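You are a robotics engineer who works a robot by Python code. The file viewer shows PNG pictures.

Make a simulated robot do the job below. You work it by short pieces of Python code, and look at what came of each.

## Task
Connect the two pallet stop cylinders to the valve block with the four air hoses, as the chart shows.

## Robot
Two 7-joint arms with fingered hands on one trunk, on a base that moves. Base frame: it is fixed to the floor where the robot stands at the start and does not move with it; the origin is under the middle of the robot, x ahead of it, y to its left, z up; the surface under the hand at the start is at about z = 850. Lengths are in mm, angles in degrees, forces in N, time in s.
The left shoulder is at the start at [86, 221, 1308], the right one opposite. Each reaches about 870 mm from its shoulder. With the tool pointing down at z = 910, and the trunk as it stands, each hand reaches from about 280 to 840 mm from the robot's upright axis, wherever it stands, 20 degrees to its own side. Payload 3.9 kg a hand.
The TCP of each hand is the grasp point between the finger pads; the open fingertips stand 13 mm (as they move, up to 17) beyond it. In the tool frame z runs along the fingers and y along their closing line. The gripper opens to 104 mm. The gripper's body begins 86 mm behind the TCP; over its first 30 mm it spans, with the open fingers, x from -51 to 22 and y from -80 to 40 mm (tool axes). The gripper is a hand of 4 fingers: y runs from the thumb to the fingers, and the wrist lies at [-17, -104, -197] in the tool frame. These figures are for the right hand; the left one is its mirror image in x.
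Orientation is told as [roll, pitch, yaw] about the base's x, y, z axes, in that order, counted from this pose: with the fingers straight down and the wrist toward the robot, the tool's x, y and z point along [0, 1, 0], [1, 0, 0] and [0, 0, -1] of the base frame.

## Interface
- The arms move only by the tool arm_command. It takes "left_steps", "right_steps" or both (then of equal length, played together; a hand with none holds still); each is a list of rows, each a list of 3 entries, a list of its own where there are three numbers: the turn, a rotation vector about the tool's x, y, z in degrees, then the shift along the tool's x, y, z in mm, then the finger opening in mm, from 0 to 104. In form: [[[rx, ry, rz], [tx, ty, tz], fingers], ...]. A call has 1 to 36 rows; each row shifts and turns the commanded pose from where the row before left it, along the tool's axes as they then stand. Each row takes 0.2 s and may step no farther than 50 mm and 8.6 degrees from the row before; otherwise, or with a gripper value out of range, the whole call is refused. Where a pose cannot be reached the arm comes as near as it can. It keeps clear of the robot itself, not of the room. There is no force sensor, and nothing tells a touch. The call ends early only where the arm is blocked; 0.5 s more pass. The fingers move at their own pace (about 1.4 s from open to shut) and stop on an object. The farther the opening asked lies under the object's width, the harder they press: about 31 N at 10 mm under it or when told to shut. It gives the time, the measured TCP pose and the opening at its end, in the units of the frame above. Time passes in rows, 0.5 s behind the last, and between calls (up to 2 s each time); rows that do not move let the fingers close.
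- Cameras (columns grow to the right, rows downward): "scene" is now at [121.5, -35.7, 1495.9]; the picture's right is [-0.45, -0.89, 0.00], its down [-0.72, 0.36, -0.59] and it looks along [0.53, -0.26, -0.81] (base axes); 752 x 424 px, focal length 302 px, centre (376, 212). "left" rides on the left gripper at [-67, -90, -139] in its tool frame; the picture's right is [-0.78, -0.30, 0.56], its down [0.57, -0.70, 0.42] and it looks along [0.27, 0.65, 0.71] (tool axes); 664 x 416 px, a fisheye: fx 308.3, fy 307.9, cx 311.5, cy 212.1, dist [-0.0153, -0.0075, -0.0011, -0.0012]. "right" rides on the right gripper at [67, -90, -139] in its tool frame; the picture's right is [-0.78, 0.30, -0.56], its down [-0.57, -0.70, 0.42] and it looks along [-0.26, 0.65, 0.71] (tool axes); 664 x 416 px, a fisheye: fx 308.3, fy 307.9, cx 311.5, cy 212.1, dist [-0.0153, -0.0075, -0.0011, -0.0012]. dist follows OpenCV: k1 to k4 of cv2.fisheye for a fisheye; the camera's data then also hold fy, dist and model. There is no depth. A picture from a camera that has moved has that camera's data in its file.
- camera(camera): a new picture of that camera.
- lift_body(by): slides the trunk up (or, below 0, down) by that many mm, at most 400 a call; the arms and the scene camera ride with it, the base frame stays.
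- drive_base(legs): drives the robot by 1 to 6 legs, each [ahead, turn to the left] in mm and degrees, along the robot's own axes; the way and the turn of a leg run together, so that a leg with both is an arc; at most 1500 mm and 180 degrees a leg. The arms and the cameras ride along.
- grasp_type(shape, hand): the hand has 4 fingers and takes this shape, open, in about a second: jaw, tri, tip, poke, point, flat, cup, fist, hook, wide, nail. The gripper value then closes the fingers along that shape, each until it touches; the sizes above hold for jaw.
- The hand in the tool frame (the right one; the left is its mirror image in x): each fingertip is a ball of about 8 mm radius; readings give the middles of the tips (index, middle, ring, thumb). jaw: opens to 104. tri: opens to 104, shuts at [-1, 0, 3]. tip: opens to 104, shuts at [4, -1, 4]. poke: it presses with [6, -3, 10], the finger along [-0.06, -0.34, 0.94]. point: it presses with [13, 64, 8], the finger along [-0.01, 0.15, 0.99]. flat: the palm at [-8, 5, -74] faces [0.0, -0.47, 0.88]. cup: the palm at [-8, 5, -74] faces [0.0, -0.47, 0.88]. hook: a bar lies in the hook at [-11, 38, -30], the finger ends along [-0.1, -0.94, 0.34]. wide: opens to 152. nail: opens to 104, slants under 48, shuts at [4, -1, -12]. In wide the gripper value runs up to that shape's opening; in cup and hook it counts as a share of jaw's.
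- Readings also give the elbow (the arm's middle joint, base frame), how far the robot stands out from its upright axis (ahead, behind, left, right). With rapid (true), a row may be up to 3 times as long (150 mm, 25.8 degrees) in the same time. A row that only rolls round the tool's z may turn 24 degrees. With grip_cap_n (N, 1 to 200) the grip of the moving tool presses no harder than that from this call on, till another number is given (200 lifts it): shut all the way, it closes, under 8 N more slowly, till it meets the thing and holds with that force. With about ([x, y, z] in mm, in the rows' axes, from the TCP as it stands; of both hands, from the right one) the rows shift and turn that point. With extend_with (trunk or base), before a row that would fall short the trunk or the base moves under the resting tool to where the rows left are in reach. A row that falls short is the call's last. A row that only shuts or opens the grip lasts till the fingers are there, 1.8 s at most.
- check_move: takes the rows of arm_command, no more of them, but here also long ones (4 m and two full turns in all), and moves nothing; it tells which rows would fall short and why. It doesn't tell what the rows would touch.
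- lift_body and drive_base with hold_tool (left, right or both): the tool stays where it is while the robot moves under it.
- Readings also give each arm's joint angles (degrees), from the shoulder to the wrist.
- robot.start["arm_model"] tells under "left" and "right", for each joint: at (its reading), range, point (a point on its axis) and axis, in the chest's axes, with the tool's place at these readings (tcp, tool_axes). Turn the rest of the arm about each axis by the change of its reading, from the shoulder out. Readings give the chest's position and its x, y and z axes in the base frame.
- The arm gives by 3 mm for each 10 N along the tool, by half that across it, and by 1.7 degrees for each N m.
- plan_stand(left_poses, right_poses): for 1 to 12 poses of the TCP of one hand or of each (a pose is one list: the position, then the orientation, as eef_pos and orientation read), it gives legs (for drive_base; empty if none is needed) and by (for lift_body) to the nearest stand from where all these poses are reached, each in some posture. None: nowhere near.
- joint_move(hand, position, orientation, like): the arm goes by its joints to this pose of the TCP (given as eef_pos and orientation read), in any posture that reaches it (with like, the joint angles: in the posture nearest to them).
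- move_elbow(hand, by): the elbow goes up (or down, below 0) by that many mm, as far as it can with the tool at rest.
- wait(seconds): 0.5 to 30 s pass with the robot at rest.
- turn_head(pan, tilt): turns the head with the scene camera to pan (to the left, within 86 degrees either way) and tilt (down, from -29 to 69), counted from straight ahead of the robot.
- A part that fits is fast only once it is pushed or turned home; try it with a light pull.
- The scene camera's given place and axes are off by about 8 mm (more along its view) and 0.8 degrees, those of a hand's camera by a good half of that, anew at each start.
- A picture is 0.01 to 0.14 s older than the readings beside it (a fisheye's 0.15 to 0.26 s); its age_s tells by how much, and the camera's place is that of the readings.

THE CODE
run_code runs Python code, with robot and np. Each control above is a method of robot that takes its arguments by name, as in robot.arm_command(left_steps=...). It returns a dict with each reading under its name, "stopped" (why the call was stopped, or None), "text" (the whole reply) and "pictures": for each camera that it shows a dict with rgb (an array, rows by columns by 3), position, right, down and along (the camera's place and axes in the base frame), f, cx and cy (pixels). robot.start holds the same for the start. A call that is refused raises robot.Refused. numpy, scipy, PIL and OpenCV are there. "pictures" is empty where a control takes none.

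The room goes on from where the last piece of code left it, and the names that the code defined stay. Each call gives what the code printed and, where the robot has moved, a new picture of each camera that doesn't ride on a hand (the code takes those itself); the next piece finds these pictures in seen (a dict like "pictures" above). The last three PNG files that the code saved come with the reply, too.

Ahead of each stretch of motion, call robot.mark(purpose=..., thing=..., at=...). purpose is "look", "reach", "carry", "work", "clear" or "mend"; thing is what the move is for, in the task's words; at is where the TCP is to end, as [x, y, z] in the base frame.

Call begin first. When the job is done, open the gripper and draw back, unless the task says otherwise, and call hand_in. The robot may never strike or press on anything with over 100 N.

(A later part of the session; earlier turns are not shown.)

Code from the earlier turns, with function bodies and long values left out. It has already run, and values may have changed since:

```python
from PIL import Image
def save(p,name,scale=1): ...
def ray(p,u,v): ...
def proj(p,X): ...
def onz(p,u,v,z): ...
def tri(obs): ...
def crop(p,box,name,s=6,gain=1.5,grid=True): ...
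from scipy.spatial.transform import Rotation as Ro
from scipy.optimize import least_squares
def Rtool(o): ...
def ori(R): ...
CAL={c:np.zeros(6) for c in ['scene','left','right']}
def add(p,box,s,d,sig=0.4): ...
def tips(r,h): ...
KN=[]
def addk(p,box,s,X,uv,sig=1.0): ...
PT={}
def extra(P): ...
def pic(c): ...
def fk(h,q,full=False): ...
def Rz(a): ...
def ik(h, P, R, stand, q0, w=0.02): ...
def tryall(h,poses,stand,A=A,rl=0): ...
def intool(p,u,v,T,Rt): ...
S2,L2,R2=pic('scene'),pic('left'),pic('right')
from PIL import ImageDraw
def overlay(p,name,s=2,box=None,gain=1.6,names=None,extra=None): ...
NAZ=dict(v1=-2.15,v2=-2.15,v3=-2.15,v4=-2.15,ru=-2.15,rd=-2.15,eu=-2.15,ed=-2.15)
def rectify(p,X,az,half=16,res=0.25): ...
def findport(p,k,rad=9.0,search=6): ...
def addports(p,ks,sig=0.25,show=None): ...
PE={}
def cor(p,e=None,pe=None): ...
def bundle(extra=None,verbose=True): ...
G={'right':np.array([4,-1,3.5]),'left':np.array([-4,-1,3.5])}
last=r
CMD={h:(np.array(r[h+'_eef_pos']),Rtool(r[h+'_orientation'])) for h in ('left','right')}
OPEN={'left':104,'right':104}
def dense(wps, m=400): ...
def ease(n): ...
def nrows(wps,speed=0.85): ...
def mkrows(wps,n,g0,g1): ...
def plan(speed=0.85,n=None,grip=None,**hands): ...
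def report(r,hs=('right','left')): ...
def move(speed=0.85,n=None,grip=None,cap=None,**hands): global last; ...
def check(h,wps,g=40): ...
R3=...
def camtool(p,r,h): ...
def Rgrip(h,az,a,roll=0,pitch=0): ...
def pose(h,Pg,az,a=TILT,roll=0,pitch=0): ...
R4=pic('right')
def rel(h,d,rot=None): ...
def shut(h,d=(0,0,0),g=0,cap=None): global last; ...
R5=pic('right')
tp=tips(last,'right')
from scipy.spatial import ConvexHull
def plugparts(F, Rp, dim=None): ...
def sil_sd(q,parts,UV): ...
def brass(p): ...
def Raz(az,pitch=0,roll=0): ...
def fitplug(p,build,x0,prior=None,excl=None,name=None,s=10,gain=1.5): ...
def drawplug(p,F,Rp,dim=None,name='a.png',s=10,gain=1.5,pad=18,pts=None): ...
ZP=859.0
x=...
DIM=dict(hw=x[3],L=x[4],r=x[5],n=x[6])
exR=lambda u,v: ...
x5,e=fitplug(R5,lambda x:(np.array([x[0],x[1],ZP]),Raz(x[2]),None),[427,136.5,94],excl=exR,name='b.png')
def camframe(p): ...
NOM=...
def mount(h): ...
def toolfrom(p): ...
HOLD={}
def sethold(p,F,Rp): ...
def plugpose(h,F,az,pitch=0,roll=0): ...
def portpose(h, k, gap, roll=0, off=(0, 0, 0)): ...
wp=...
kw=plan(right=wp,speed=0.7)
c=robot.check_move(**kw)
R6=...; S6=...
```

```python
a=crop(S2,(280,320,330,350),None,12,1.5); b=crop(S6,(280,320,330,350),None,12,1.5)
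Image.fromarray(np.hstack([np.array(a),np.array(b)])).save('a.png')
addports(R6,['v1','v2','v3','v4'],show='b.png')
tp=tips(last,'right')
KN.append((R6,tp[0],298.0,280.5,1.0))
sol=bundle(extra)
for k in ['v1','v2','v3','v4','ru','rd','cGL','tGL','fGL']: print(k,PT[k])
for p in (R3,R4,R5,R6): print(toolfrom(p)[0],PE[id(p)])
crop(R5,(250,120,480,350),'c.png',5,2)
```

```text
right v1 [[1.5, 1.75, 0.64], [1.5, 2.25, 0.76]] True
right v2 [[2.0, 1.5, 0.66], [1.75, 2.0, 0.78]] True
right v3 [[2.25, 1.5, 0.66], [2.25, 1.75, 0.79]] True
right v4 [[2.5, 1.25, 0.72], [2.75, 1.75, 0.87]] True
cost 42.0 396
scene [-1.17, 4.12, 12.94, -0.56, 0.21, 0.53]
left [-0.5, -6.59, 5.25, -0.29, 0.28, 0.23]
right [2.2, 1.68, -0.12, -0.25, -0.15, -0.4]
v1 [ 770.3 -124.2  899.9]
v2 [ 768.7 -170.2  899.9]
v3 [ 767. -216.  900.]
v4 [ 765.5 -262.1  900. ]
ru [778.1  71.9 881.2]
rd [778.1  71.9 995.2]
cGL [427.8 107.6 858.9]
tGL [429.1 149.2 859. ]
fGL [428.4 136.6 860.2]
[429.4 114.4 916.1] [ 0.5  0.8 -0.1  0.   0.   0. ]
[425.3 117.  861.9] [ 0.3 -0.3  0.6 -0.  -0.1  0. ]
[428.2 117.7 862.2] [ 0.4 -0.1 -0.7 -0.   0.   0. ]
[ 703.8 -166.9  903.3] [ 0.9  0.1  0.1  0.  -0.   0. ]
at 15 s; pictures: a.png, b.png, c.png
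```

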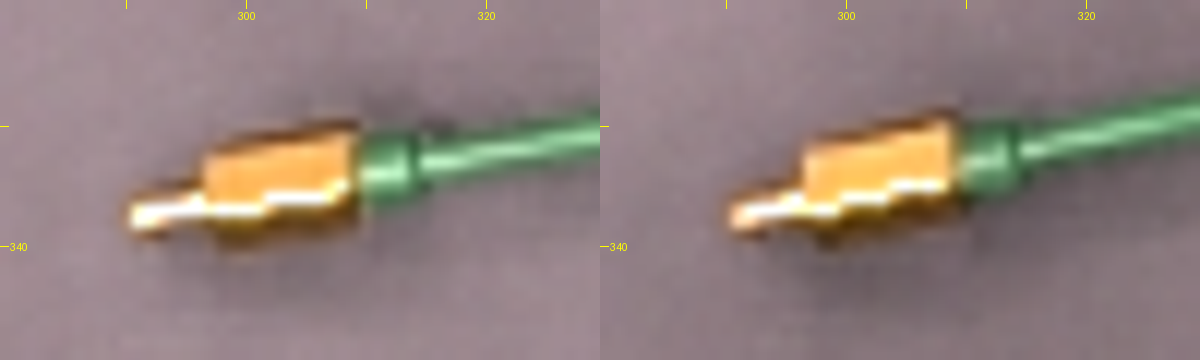

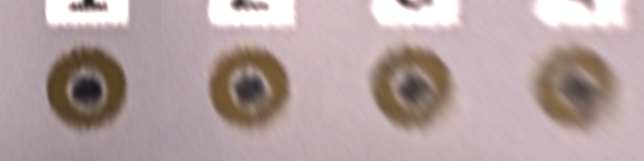

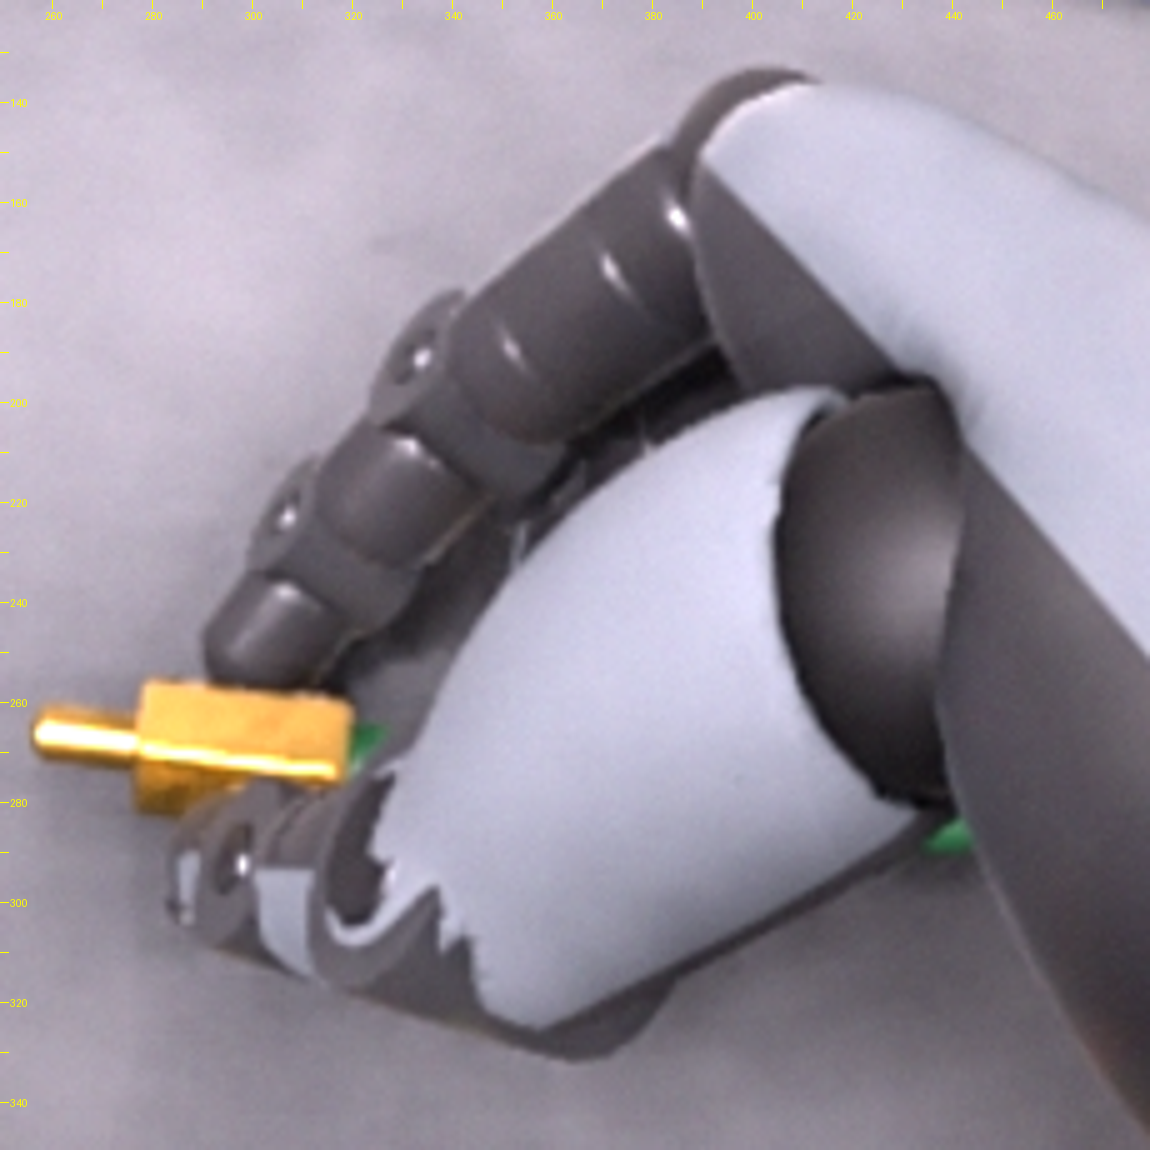

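```python
robot.mark(purpose='mend',thing='green hose, left plug (grip anew with the nails)',at=[428,117,890])
r=robot.grasp_type(shape='nail',hand='right'); OPEN['right']=104; report(r,['right']); print(r['right_fingertips'])
G['right']=np.array([4,-1,-10.]); G['left']=np.array([-4,-1,-10.])
PSI=12.0; TILT=20
azG=92.3
Fg=np.array([426.5,136.6,859]); Pg=Fg-Raz(azG)[:,0]*15
wp=[pose('right',[660,-100,940],15),pose('right',[540,60,935],60),pose('right',Pg+[0,0,30],azG)]
kw=plan(right=wp,grip={'right':26}); c=robot.check_move(**kw); print(len(kw['right_steps']),c['text'])
if 'short' not in c['text']:
    r=move(right=wp,grip={'right':26}); print(r['right_fingertips'])
    R7=pic('right'); S7=pic('scene'); tp=tips(last,'right'); print(tp)
    overlay(R7,'a.png',6,(230,130,450,350),2,names=['tGL','cGL'],extra={'i':tp[0],'t':tp[3],'m':tp[1],'r':tp[2]})
    crop(S7,(260,270,400,400),'b.png',7,2)
```

```text
right [ 704.4 -168.7  903.5] dP [-0.1 -0.8 -0.5] dR [0.15, -0.06, 0.14] w 93.0 q [4.4, 6.6, -15.2, 95.1, -35.6, -101.0, 141.7] elb [300.6, -188.4, 1017.6]
   tips [11.4, 55.1, 4.0] [0.3, -55.0, 2.6]
t 15.8 stopped None chest [119.7, 15.6, 1300.3]
[[11.4, 55.1, 4.0], [-10.4, -2.5, -47.2], [-30.0, -7.0, -55.9], [0.3, -55.0, 2.6]]
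17 every row is in reach
right fingertips at the last pose, as now bent (base frame): [[484.0, 126.0, 876.0], [422.0, 89.0, 912.0], [415.0, 69.0, 911.0], [368.0, 131.0, 884.0]]
right [424.9 121.6 879.3] dP [-2.3 -1.8  1. ] dR [-0.15, -0.11, 0.03] w 27.0 q [-11.4, 31.0, -67.4, 122.9, -34.1, -65.7, 110.6] elb [227.8, -315.0, 1042.1]
   tips [8.5, 20.3, -11.9] [-0.3, -22.4, -13.8]
t 19.8 stopped None chest [119.5, 15.7, 1300.8]
[[8.5, 20.3, -11.9], [-11.1, -3.0, -45.1], [-29.8, -7.5, -54.2], [-0.3, -22.4, -13.8]]
[[446.6 119.7 891.6]
 [420.9  88.9 912.2]
 [413.4  69.1 910.8]
 [403.1 117.1 893.3]]
at 20 s; pictures: scene, a.png, b.png
```

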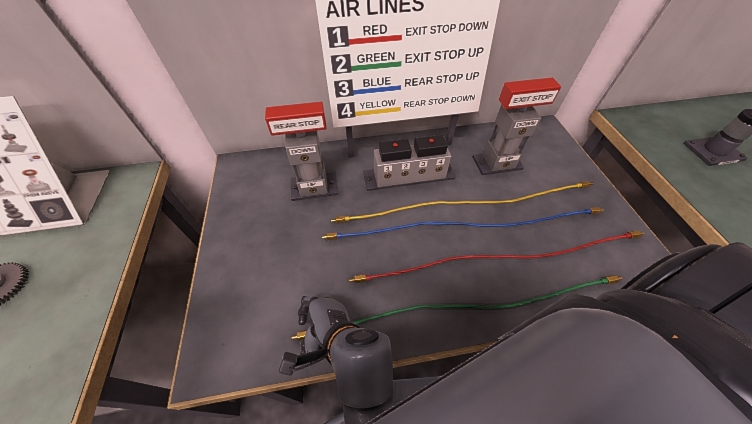

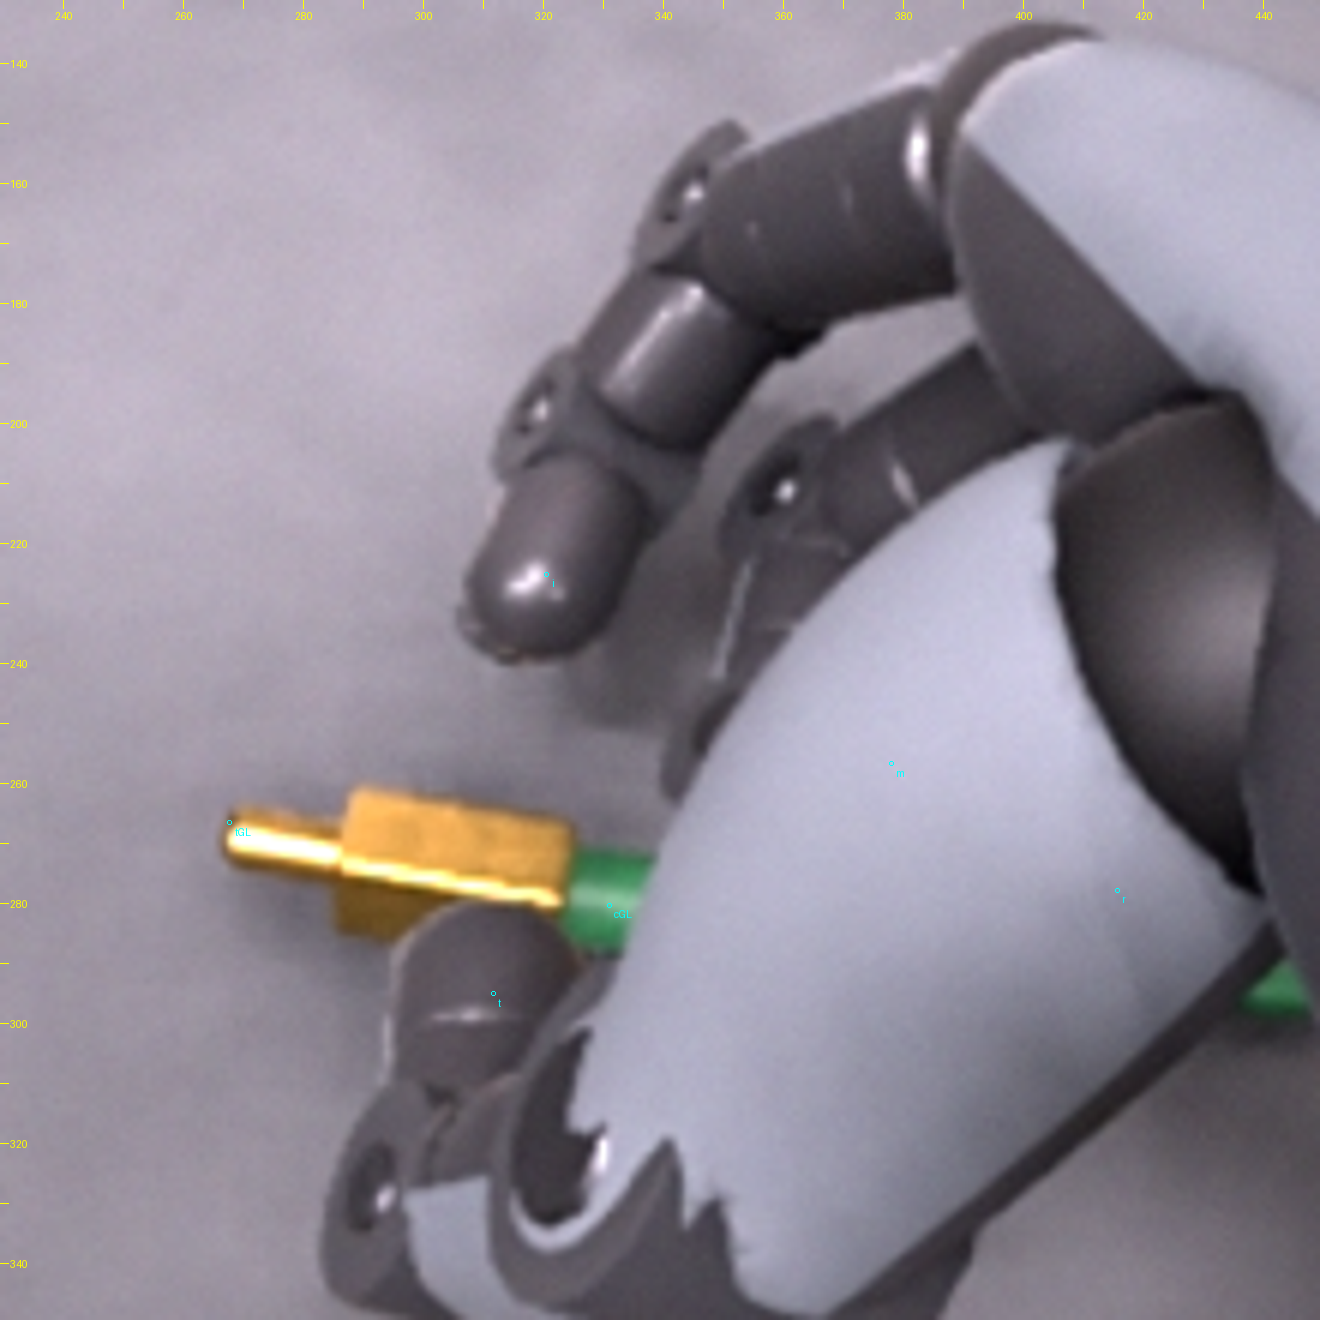

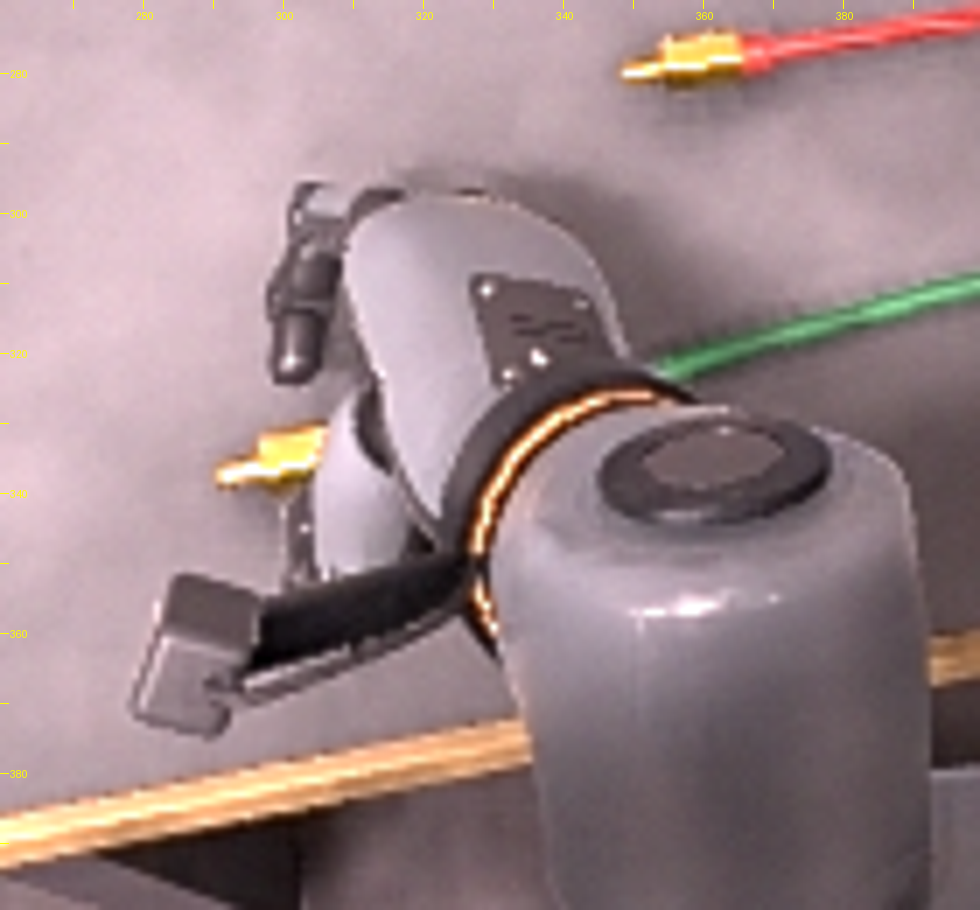

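```python
addports(R7,['v1','v2','v3','v4','ru'])
tp=tips(last,'right'); KN.append((R7,tp[0],319.5,227.0,1.5)); KN.append((R7,tp[3],310.5,294.5,2))
sol=bundle(extra)
T,Rt=toolfrom(R7); print(T)
for n,(u,v,xx) in dict(mPIP=(358,210,-2),mDIP=(347,255,-2),iDIP=(319,197,18),iPIP=(344,161,20),tIP=(291,328,11),tMP=(322,324,14),nail=(309,236,10)).items():
    o,d=intool(R7,u,v,T,Rt); X=o+d*(xx-o[0])/d[0]
    print(n,X,'world rel. pinch',Rgrip('right',0,20)@(X-[4,-1,-12.5]))
def plugparts(F,Rp,dim=None):
    D=dim or DIM; pts=[]; b=1.0
    for x,ins in ((0,.6),(-b,0),(-D['L']+b,0),(-D['L'],.6)):
        for k in range(6):
            c=(D['hw']-b)/np.cos(np.pi/6)*np.array([np.cos(k*np.pi/3),np.sin(k*np.pi/3)])
            for a in (-30,0,30):
                t=k*np.pi/3+np.radians(a); pts.append([x,*(c+(b-ins)*np.array([np.cos(t),np.sin(t)]))])
    th=np.linspace(0,2*np.pi,16,endpoint=False); nip=[]
    for x,r_ in ((-1,D['r']),(D['n']-2.2,D['r']),(D['n']-0.7,D['r']*.7),(D['n'],D['r']*.4)):
        nip+=[[x,r_*np.cos(t),r_*np.sin(t)] for t in th]
    return [np.array(p)@Rp.T+F for p in (pts,nip)]
x,e=fitplug(R4,lambda x:(np.array([x[0],x[1],ZP]),Raz(x[2]),dict(hw=x[3],L=x[4],r=x[5],n=x[6])),[428.3,136.5,88,7,24,3,12.3],name='a.png'); print(np.round(x,2).tolist(),e)
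DIM=dict(hw=x[3],L=x[4],r=x[5],n=x[6])
x7,e=fitplug(R7,lambda x:(np.array([x[0],x[1],ZP]),Raz(x[2]),None),[427,136.5,94],excl=lambda u,v:(v>277)&(u>295),name='b.png'); print(np.round(x7,2).tolist(),e)
```

```text
right v1 [[-1.0, -0.25, 0.75], [-1.0, -0.25, 0.89]] True
right v2 [[-1.0, -0.5, 0.84], [-1.0, -0.25, 0.94]] True
right v3 [[-1.0, -0.5, 0.9], [-0.75, -0.25, 0.93]] True
right v4 [[-1.0, -0.5, 0.9], [-0.75, -0.25, 0.94]] True
right ru [[-1.0, -0.25, 0.81], [-1.0, 0.0, 0.86]] True
cost 43.3 416
scene [-1.26, 4.12, 12.74, -0.55, 0.22, 0.55]
left [-0.61, -6.58, 5.01, -0.27, 0.27, 0.24]
right [2.34, 1.46, -0.38, -0.26, -0.16, -0.38]
[425.1 120.9 878.4]
mPIP [ -2.   31.8 -29.7] world rel. pinch [-17.8 -30.8  11.8]
mDIP [ -2.   -1.9 -31.8] world rel. pinch [-11.9   2.1  16.2]
iDIP [ 18.   34.6 -15.8] world rel. pinch [  4.8 -37.8   5.3]
iPIP [ 20.   50.9 -35.9] world rel. pinch [ -3.4 -54.1  23.7]
tIP [ 11.  -48.5 -27.8] world rel. pinch [10.5 45.  20.1]
tMP [ 14.  -52.3 -55.6] world rel. pinch [ 4.5 48.1 47.5]
nail [10.  15.1 -4.7] world rel. pinch [  5.  -17.   -6.5]
[429.12, 136.09, 88.28, 8.03, 23.88, 3.5, 13.21] 0.10136403657590873
[428.1, 135.61, 89.84] 0.11971735730090112
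at 20 s; pictures: a.png, b.png
```

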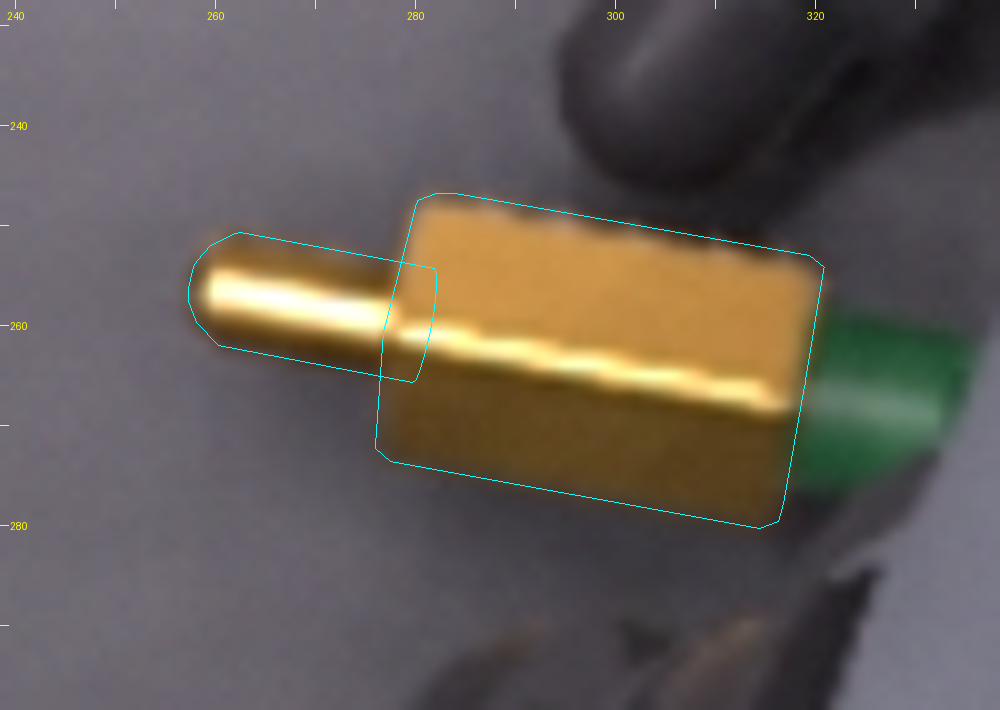

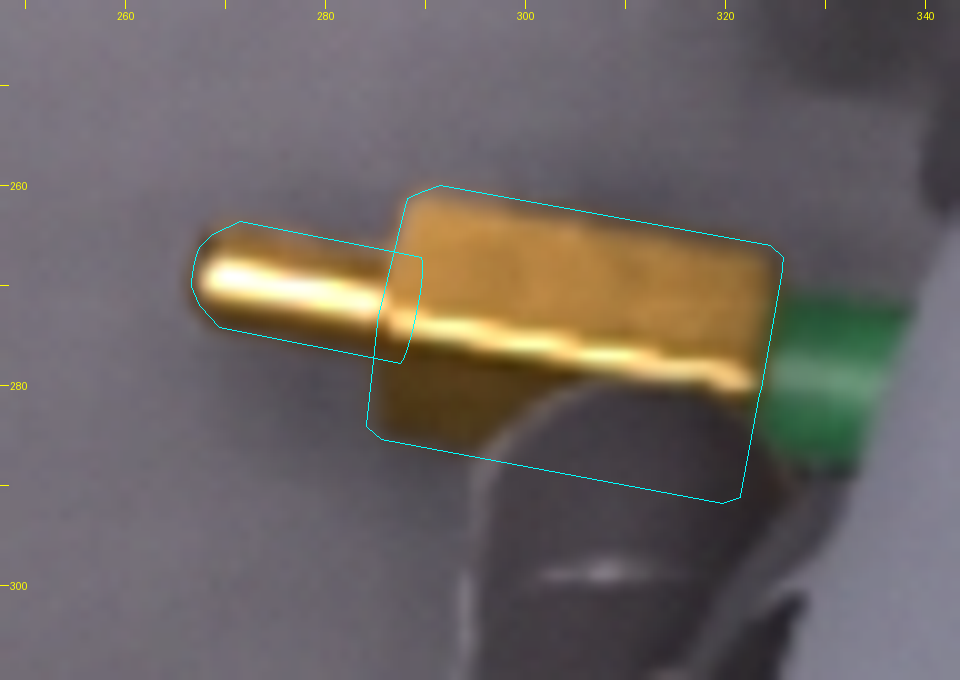

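```python
PSI=9.0; TILT=15
G['right']=np.array([4,-1,-12.8]); G['left']=np.array([-4,-1,-12.8])
def measured(p,r,h):
    T,Rt=toolfrom(p); return 0.6*T+0.4*np.array(r[h+'_eef_pos']),Rt
ERR={'right':np.zeros(3),'left':np.zeros(3)}
ERR['right']=measured(R7,last,'right')[0]-CMD['right'][0]; print(ERR)
def fix(h,ps): return (ps[0]-ERR[h],ps[1])
def levelroll(h):
    t=np.array(last[h+'_fingertips']); v=Rgrip(h,0,TILT)@(t[0]-t[3]); return -np.degrees(np.arctan(v[2]/v[1]))
rl=levelroll('right'); print(rl)
azG=x7[2]; Pg=np.array([x7[0],x7[1],858.0])-Raz(azG)[:,0]*15
tg=fix('right',pose('right',Pg,azG,TILT,rl))
robot.mark(purpose='mend',thing='green hose, left plug (grip anew with the nails)',at=tg[0].tolist())
r=move(right=[fix('right',pose('right',Pg+[0,0,16],azG,TILT,rl)),tg],speed=0.25)
R8=pic('right'); tp=tips(last,'right'); print(tp); addports(R8,['v1','v2','v3','v4','ru'])
print(toolfrom(R8)[0],tg[0]+ERR['right'])
overlay(R8,'a.png',10,(260,195,370,325),1.5,names=[],extra={'i':tp[0],'t':tp[3]})
```

```text
{'right': array([-2.2, -2.2,  0.4]), 'left': array([0., 0., 0.])}
-1.7288891994879183
right [428.4 121.  847. ] dP [-2.6 -1.2  2.8] dR [0.08, -0.23, -0.05] w 27.0 q [-6.2, 22.0, -71.1, 112.8, -36.8, -80.8, 103.2] elb [241.1, -266.8, 1024.2]
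   tips [8.5, 20.3, -11.9] [0.3, -21.4, -13.5]
t 22.7 stopped None chest [119.5, 14.6, 1301.9]
[[449.3 122.9 860.6]
 [421.8  98.7 888.5]
 [414.6  79.7 891.5]
 [406.8 121.1 860.3]]
right v1 [[-0.5, 1.5, 0.91], [-0.5, 1.5, 0.95]] True
right v2 [[-0.75, 1.25, 0.91], [-0.5, 1.5, 0.92]] True
right v3 [[-0.5, 1.0, 0.91], [0.0, 1.75, 0.92]] True
right v4 [[-0.5, 1.0, 0.88], [0.0, 1.5, 0.95]] True
right ru [[-0.5, 1.25, 0.83], [-0.5, 1.25, 0.91]] True
[428.5 121.9 844.4] [428.8 120.  844.6]
at 23 s; pictures: scene, a.png
```

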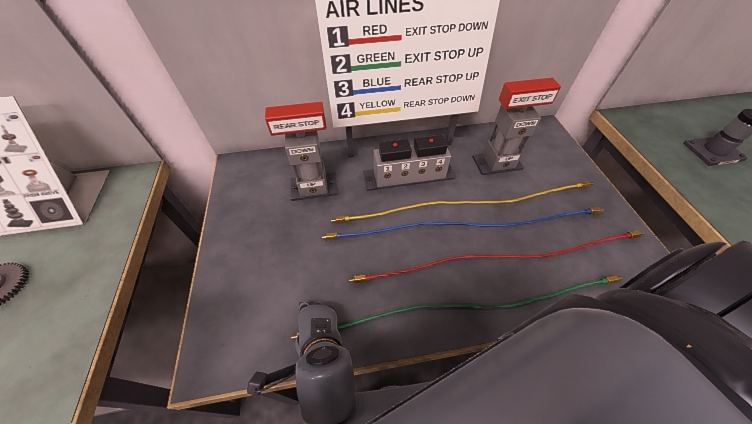

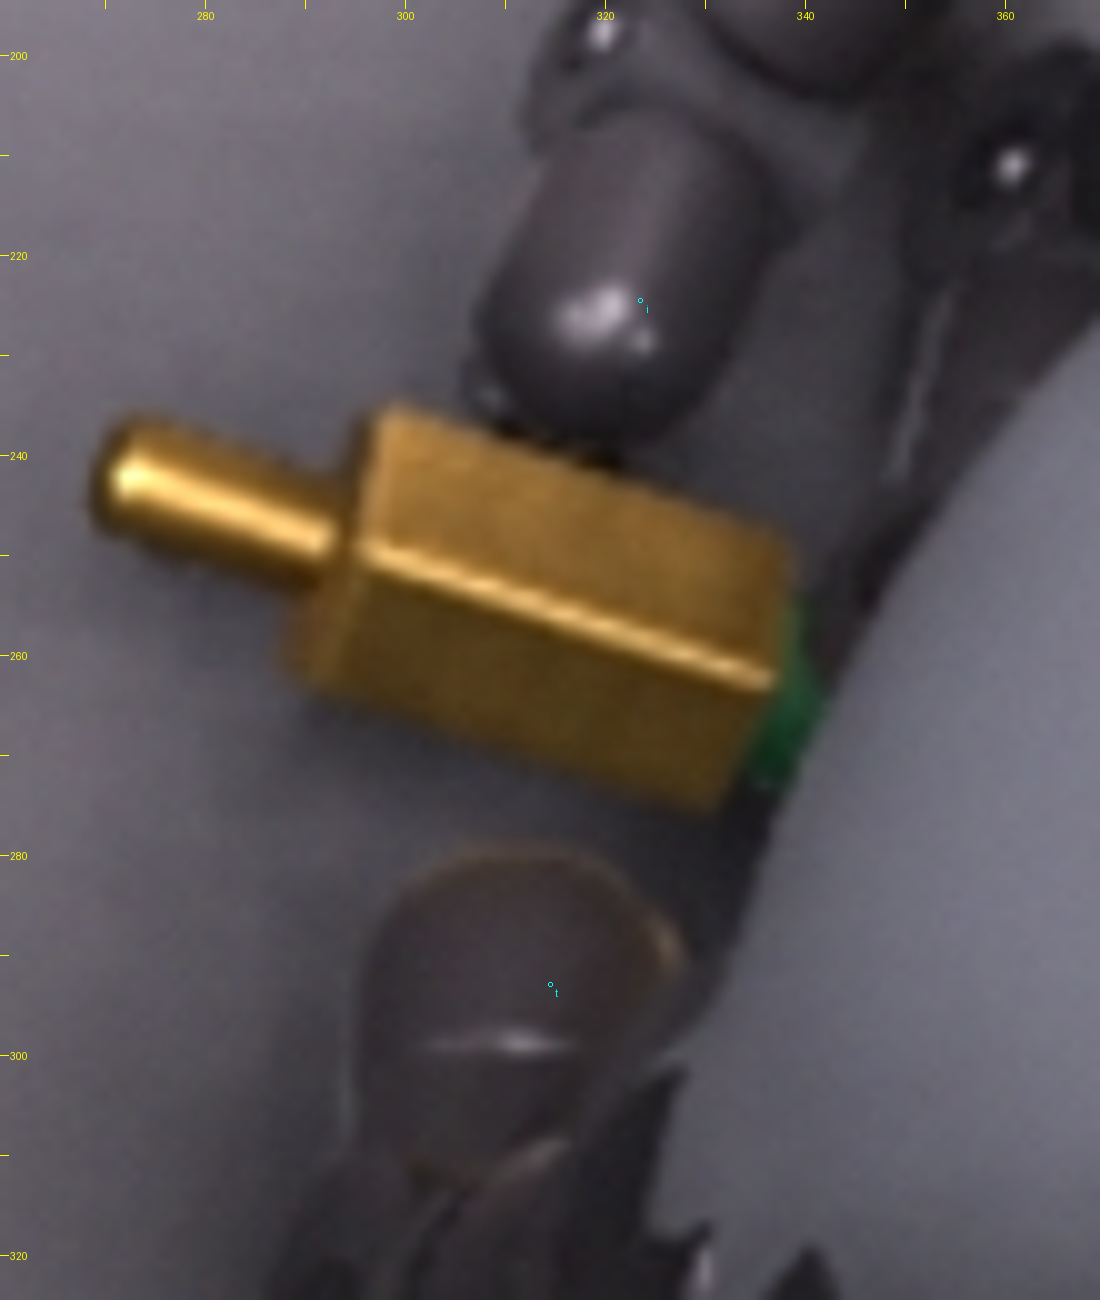

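```python
r=shut('right',cap=6)
R9=pic('right'); overlay(R9,'a.png',10,(250,205,370,315),1.5,names=[])
print(r['right_fingertips'])
```

```text
right [428.3 121.5 846.5] dP [-2.7 -0.7  2.3] dR [0.11, -0.03, -0.05] w 14.8 q [-6.1, 21.9, -71.1, 112.7, -36.7, -80.8, 103.2] elb [241.7, -267.1, 1023.7]
   tips [8.3, 11.7, -12.1] [0.7, -17.4, -14.1]
t 24.5 stopped None chest [119.7, 14.9, 1301.8]
[[8.3, 11.7, -12.1], [-10.6, -2.4, -51.5], [-29.5, -6.8, -59.5], [0.7, -17.4, -14.1]]
at 24 s; pictures: scene, a.png
```

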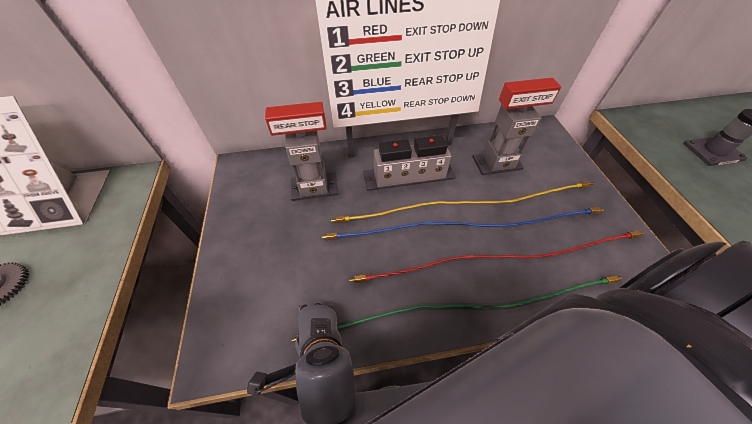

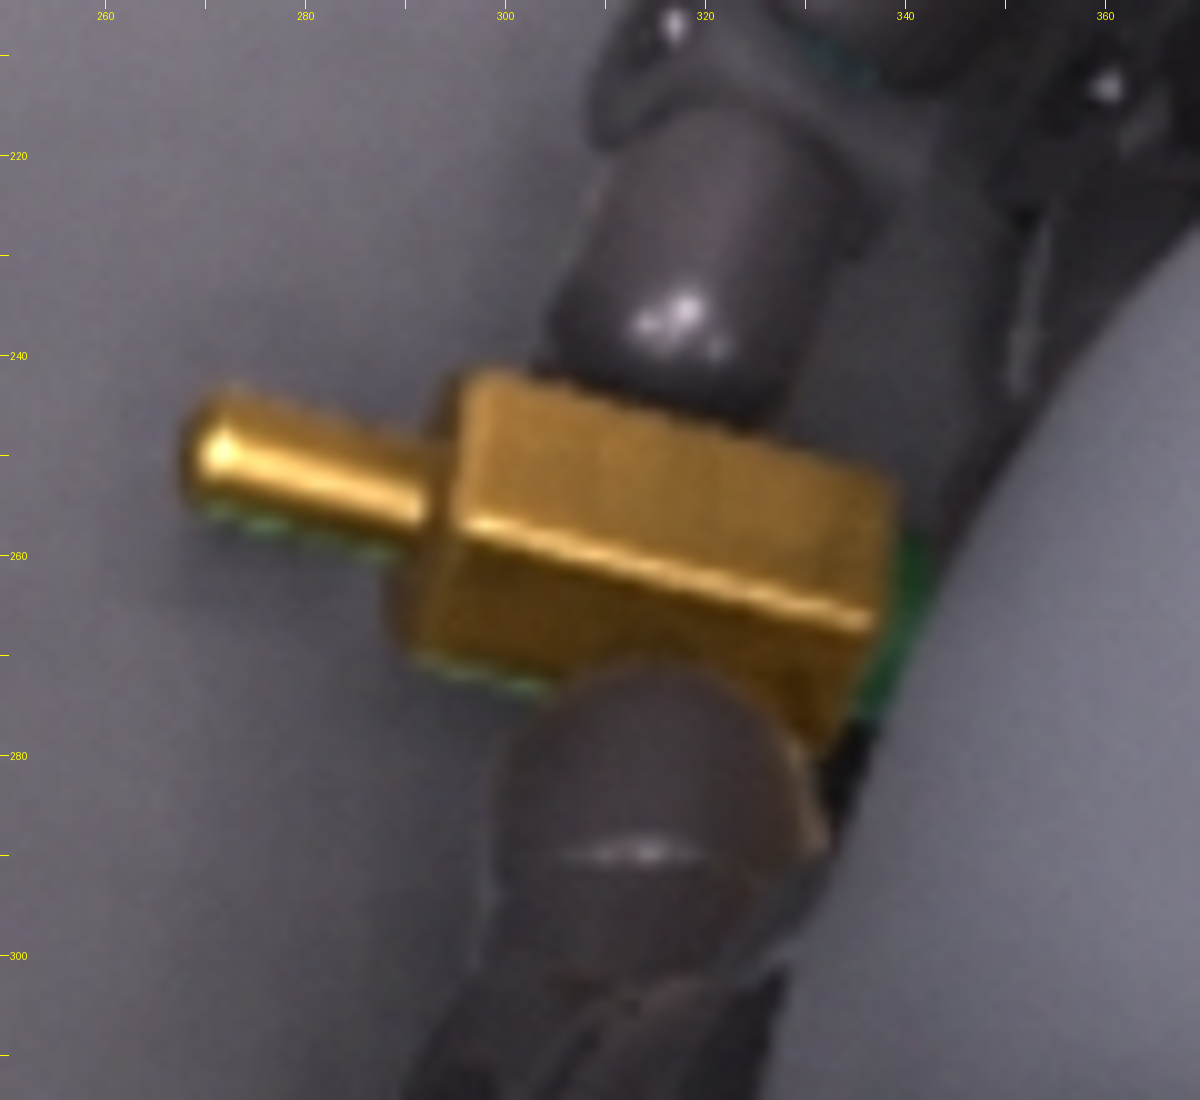

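```python
def steps(h,d,n,g=None,cap=None,extra_rows=0):
    global last
    P,R=CMD[h]; g=OPEN[h] if g is None else g
    rows=[[[0,0,0],(R.T@np.array(d,float)/n).tolist(),g] for _ in range(n)]+[[[0,0,0],[0,0,0],g]]*extra_rows
    kw={h+'_steps':rows}
    if cap: kw['grip_cap_n']=cap
    last=robot.arm_command(**kw); CMD[h]=(P+np.array(d,float),R); OPEN[h]=g; report(last,[h]); return last
robot.mark(purpose='carry',thing='green hose, left plug',at=(CMD['right'][0]+[0,0,32]).tolist())
r=steps('right',[0,0,32],4)
R10=pic('right'); overlay(R10,'a.png',10,(250,205,370,315),1.5,names=[])
```

```text
right [428.7 122.6 876.7] dP [-2.3  0.4  0.5] dR [0.11, -0.03, -0.05] w 0.0 q [-6.5, 21.1, -70.7, 117.6, -36.7, -84.9, 99.4] elb [239.4, -261.4, 1021.8]
   tips [7.5, 4.2, -10.9] [0.9, -9.9, -13.0]
t 25.8 stopped None chest [119.9, 14.8, 1301.8]
at 26 s; pictures: scene, a.png
```

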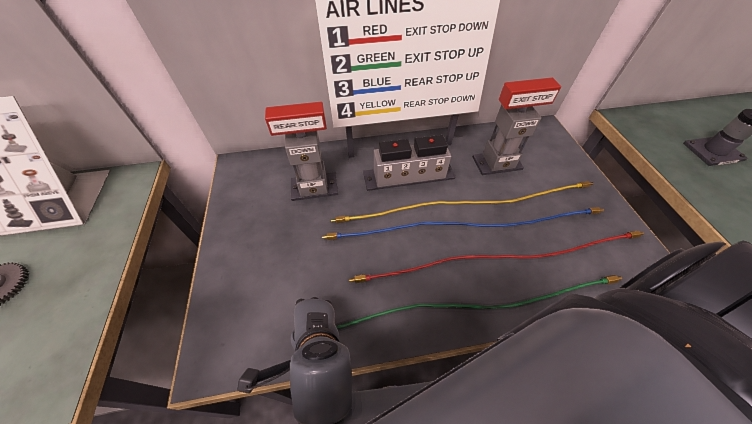

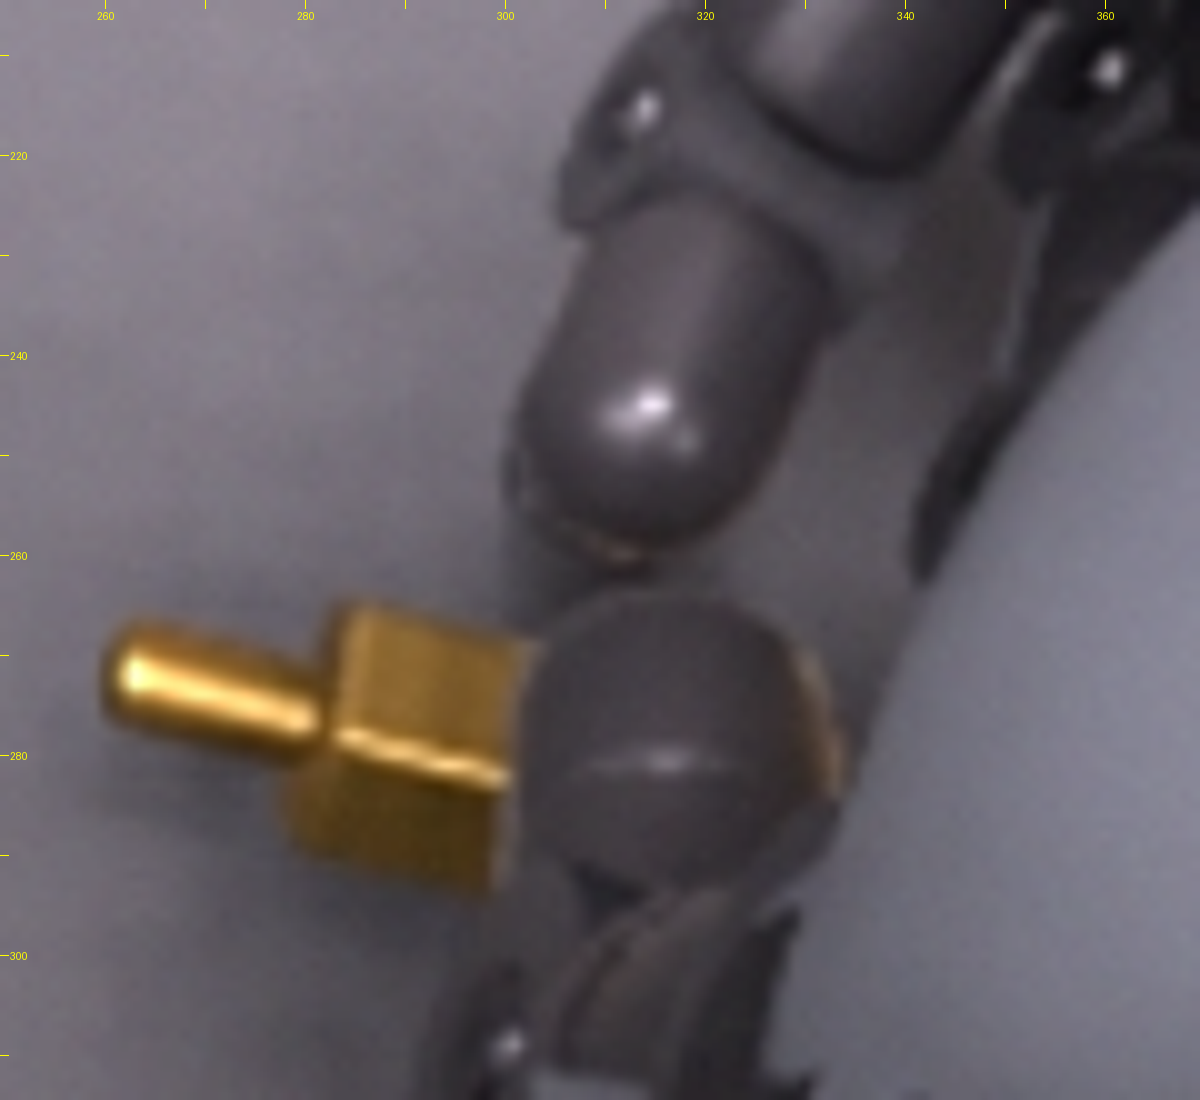

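```python
addports(R9,['v1','v2','v3','v4','ru']);addports(R10,['v1','v2','v3','v4','ru'])
sol=bundle(extra)
ex={id(R4):None,id(R7):lambda u,v:(v>277)&(u>295),id(R8):lambda u,v:u>335,id(R9):lambda u,v:((v>268)&(u>302))|(u>335),id(R10):lambda u,v:u>296}
for nm,p in dict(R4=R4,R7=R7,R8=R8,R9=R9,R10=R10).items():
    out=[]
    for z in (853,856,859):
        x,e=fitplug(p,lambda x:(np.array([x[0],x[1],z]),Raz(x[2]),dict(hw=DIM['hw']*x[3],L=DIM['L']*x[3],r=DIM['r']*x[3],n=DIM['n']*x[3])),[428.5+(859-z)*.45,135.6,90,1],excl=ex[id(p)])
        out.append(np.round(x,3).tolist())
    print(nm,toolfrom(p)[0],out)
```

```text
right v1 [[-0.5, 1.0, 0.91], [-0.25, 1.0, 0.94]] True
right v2 [[-0.5, 0.75, 0.89], [-0.25, 1.25, 0.91]] True
right v3 [[-0.25, 0.75, 0.9], [0.0, 1.0, 0.94]] True
right v4 [[-0.25, 0.75, 0.91], [0.0, 0.75, 0.95]] True
right ru [[-0.25, 0.75, 0.86], [0.0, 1.25, 0.88]] True
right v1 [[-1.0, -0.75, 0.92], [-1.0, -0.75, 0.95]] True
right v2 [[-1.0, -1.0, 0.91], [-1.0, -0.75, 0.96]] True
right v3 [[-1.0, -1.25, 0.89], [-0.75, -1.0, 0.95]] True
right v4 [[-1.25, -1.25, 0.89], [-0.75, -1.0, 0.95]] True
right ru [[-0.5, -1.0, 0.82], [-0.5, -0.75, 0.9]] True
cost 45.9 464
scene [-1.46, 4.07, 12.66, -0.56, 0.23, 0.56]
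left [-0.62, -6.6, 5.2, -0.27, 0.28, 0.26]
right [2.4, 1.44, -0.36, -0.28, -0.15, -0.36]
R4 [425.3 117.2 861.9] [[432.052, 136.999, 88.264, 1.035], [430.556, 136.562, 88.264, 1.017], [429.06, 136.124, 88.263, 0.999]]
R7 [425.1 121.  878.3] [[430.648, 136.346, 89.912, 1.028], [429.358, 135.983, 89.912, 1.011], [428.069, 135.62, 89.912, 0.995]]
R8 [428.7 121.6 845.1] [[432.82, 135.352, 90.318, 1.035], [431.002, 135.876, 90.319, 1.014], [429.181, 136.402, 90.325, 0.993]]
R9 [428.5 122.3 844.6] [[428.428, 135.358, 93.967, 1.032], [426.693, 135.901, 93.961, 1.011], [424.956, 136.437, 93.967, 0.989]]
R10 [428.5 122.6 875.3] [[428.341, 134.423, 93.023, 1.013], [426.913, 134.889, 93.021, 0.995], [425.485, 135.354, 93.02, 0.978]]
at 26 s; pictures: none, as the robot has not moved
```

```python
TILT=12
ERR['right']=measured(R10,last,'right')[0]-CMD['right'][0]; print(ERR)
azG=93.0; Pg=np.array([426.6,135.0,854.0])-Raz(azG)[:,0]*15
tg=fix('right',pose('right',Pg,azG,TILT,-2.2))
robot.mark(purpose='mend',thing='green hose, left plug (grip anew, lower)',at=tg[0].tolist())
w=[CMD['right'],fix('right',pose('right',Pg+[0,0,20],azG,TILT,-2.2)),tg]
rows=[[[0,0,0],[0,0,0],27]]+mkrows(w,6,0,27)
last=robot.arm_command(right_steps=rows,grip_cap_n=30); CMD['right']=tg; OPEN['right']=27; report(last,['right']); print(last['right_fingertips'])
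R11=pic('right'); tp=tips(last,'right'); print(tp); addports(R11,['v1','v2','v3','v4','ru'])
print(toolfrom(R11)[0],tg[0]+ERR['right'])
overlay(R11,'a.png',10,(260,195,370,325),1.5,names=[])
```

```text
{'right': array([-2.5,  0.4, -0.3]), 'left': array([0., 0., 0.])}
right [428.3 117.7 845.8] dP [-2.5 -0.6  4.9] dR [0.1, -0.1, 0.1] w 27.2 q [-4.9, 22.4, -71.7, 113.0, -35.7, -81.9, 99.3] elb [251.0, -265.3, 1022.0]
   tips [9.0, 19.1, -11.3] [0.6, -21.4, -14.1]
t 28.0 stopped None chest [119.2, 14.5, 1301.4]
[[9.0, 19.1, -11.3], [-11.5, -2.9, -46.7], [-30.3, -6.8, -54.1], [0.6, -21.4, -14.1]]
[[447.8 122.2 858.9]
 [423.   96.9 889. ]
 [417.1  77.5 892.2]
 [406.7 117.4 859.6]]
right v1 [[-0.25, 0.5, 0.9], [0.0, 0.75, 0.92]] True
right v2 [[-0.25, 0.5, 0.88], [-0.25, 0.75, 0.95]] True
right v3 [[-0.25, 0.25, 0.92], [0.0, 0.5, 0.95]] True
right v4 [[-0.25, 0.25, 0.84], [0.0, 0.25, 0.96]] True
right ru [[0.0, 0.5, 0.87], [0.0, 0.75, 0.92]] True
[428.4 119.1 843.7] [428.3 118.7 840.6]
at 28 s; pictures: scene, a.png
```

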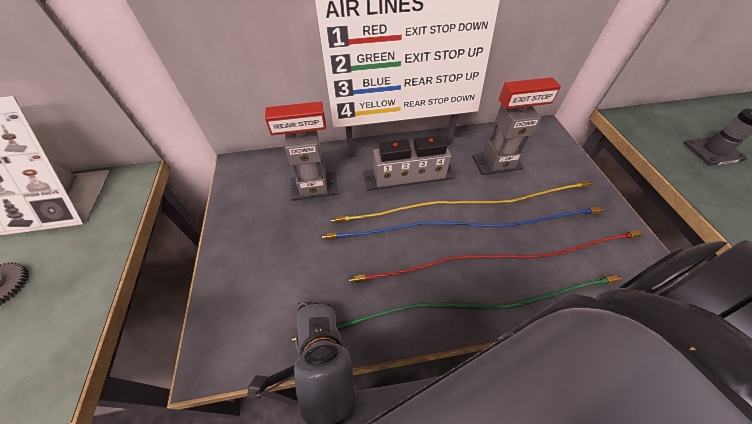

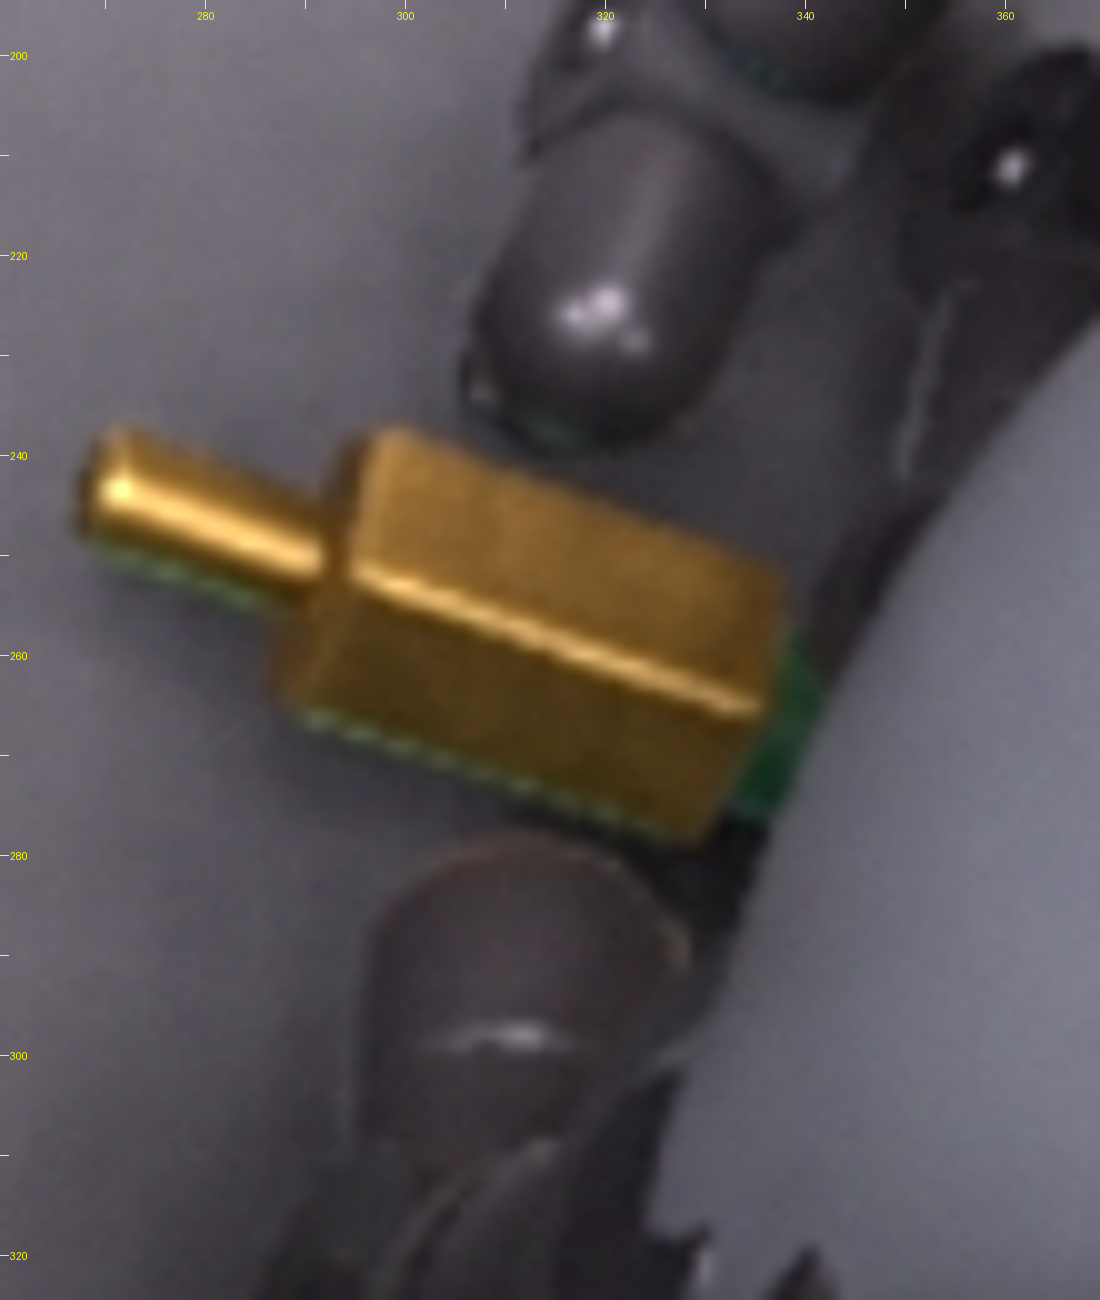

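```python
r=shut('right',cap=20)
R12=pic('right'); overlay(R12,'a.png',10,(250,205,370,315),1.5,names=[])
print(r['right_fingertips'])
```

```text
right [427.  118.  844.7] dP [-3.8 -0.3  3.8] dR [0.23, 0.19, 0.2] w 16.9 q [-4.9, 22.4, -71.7, 113.2, -35.6, -82.0, 99.2] elb [251.0, -265.3, 1022.0]
   tips [8.4, 12.8, -11.5] [0.2, -19.4, -14.8]
t 28.7 stopped None chest [117.7, 15.7, 1300.1]
[[8.4, 12.8, -11.5], [-11.5, -2.9, -46.7], [-30.3, -6.8, -54.1], [0.2, -19.4, -14.8]]
at 29 s; pictures: scene, a.png
```

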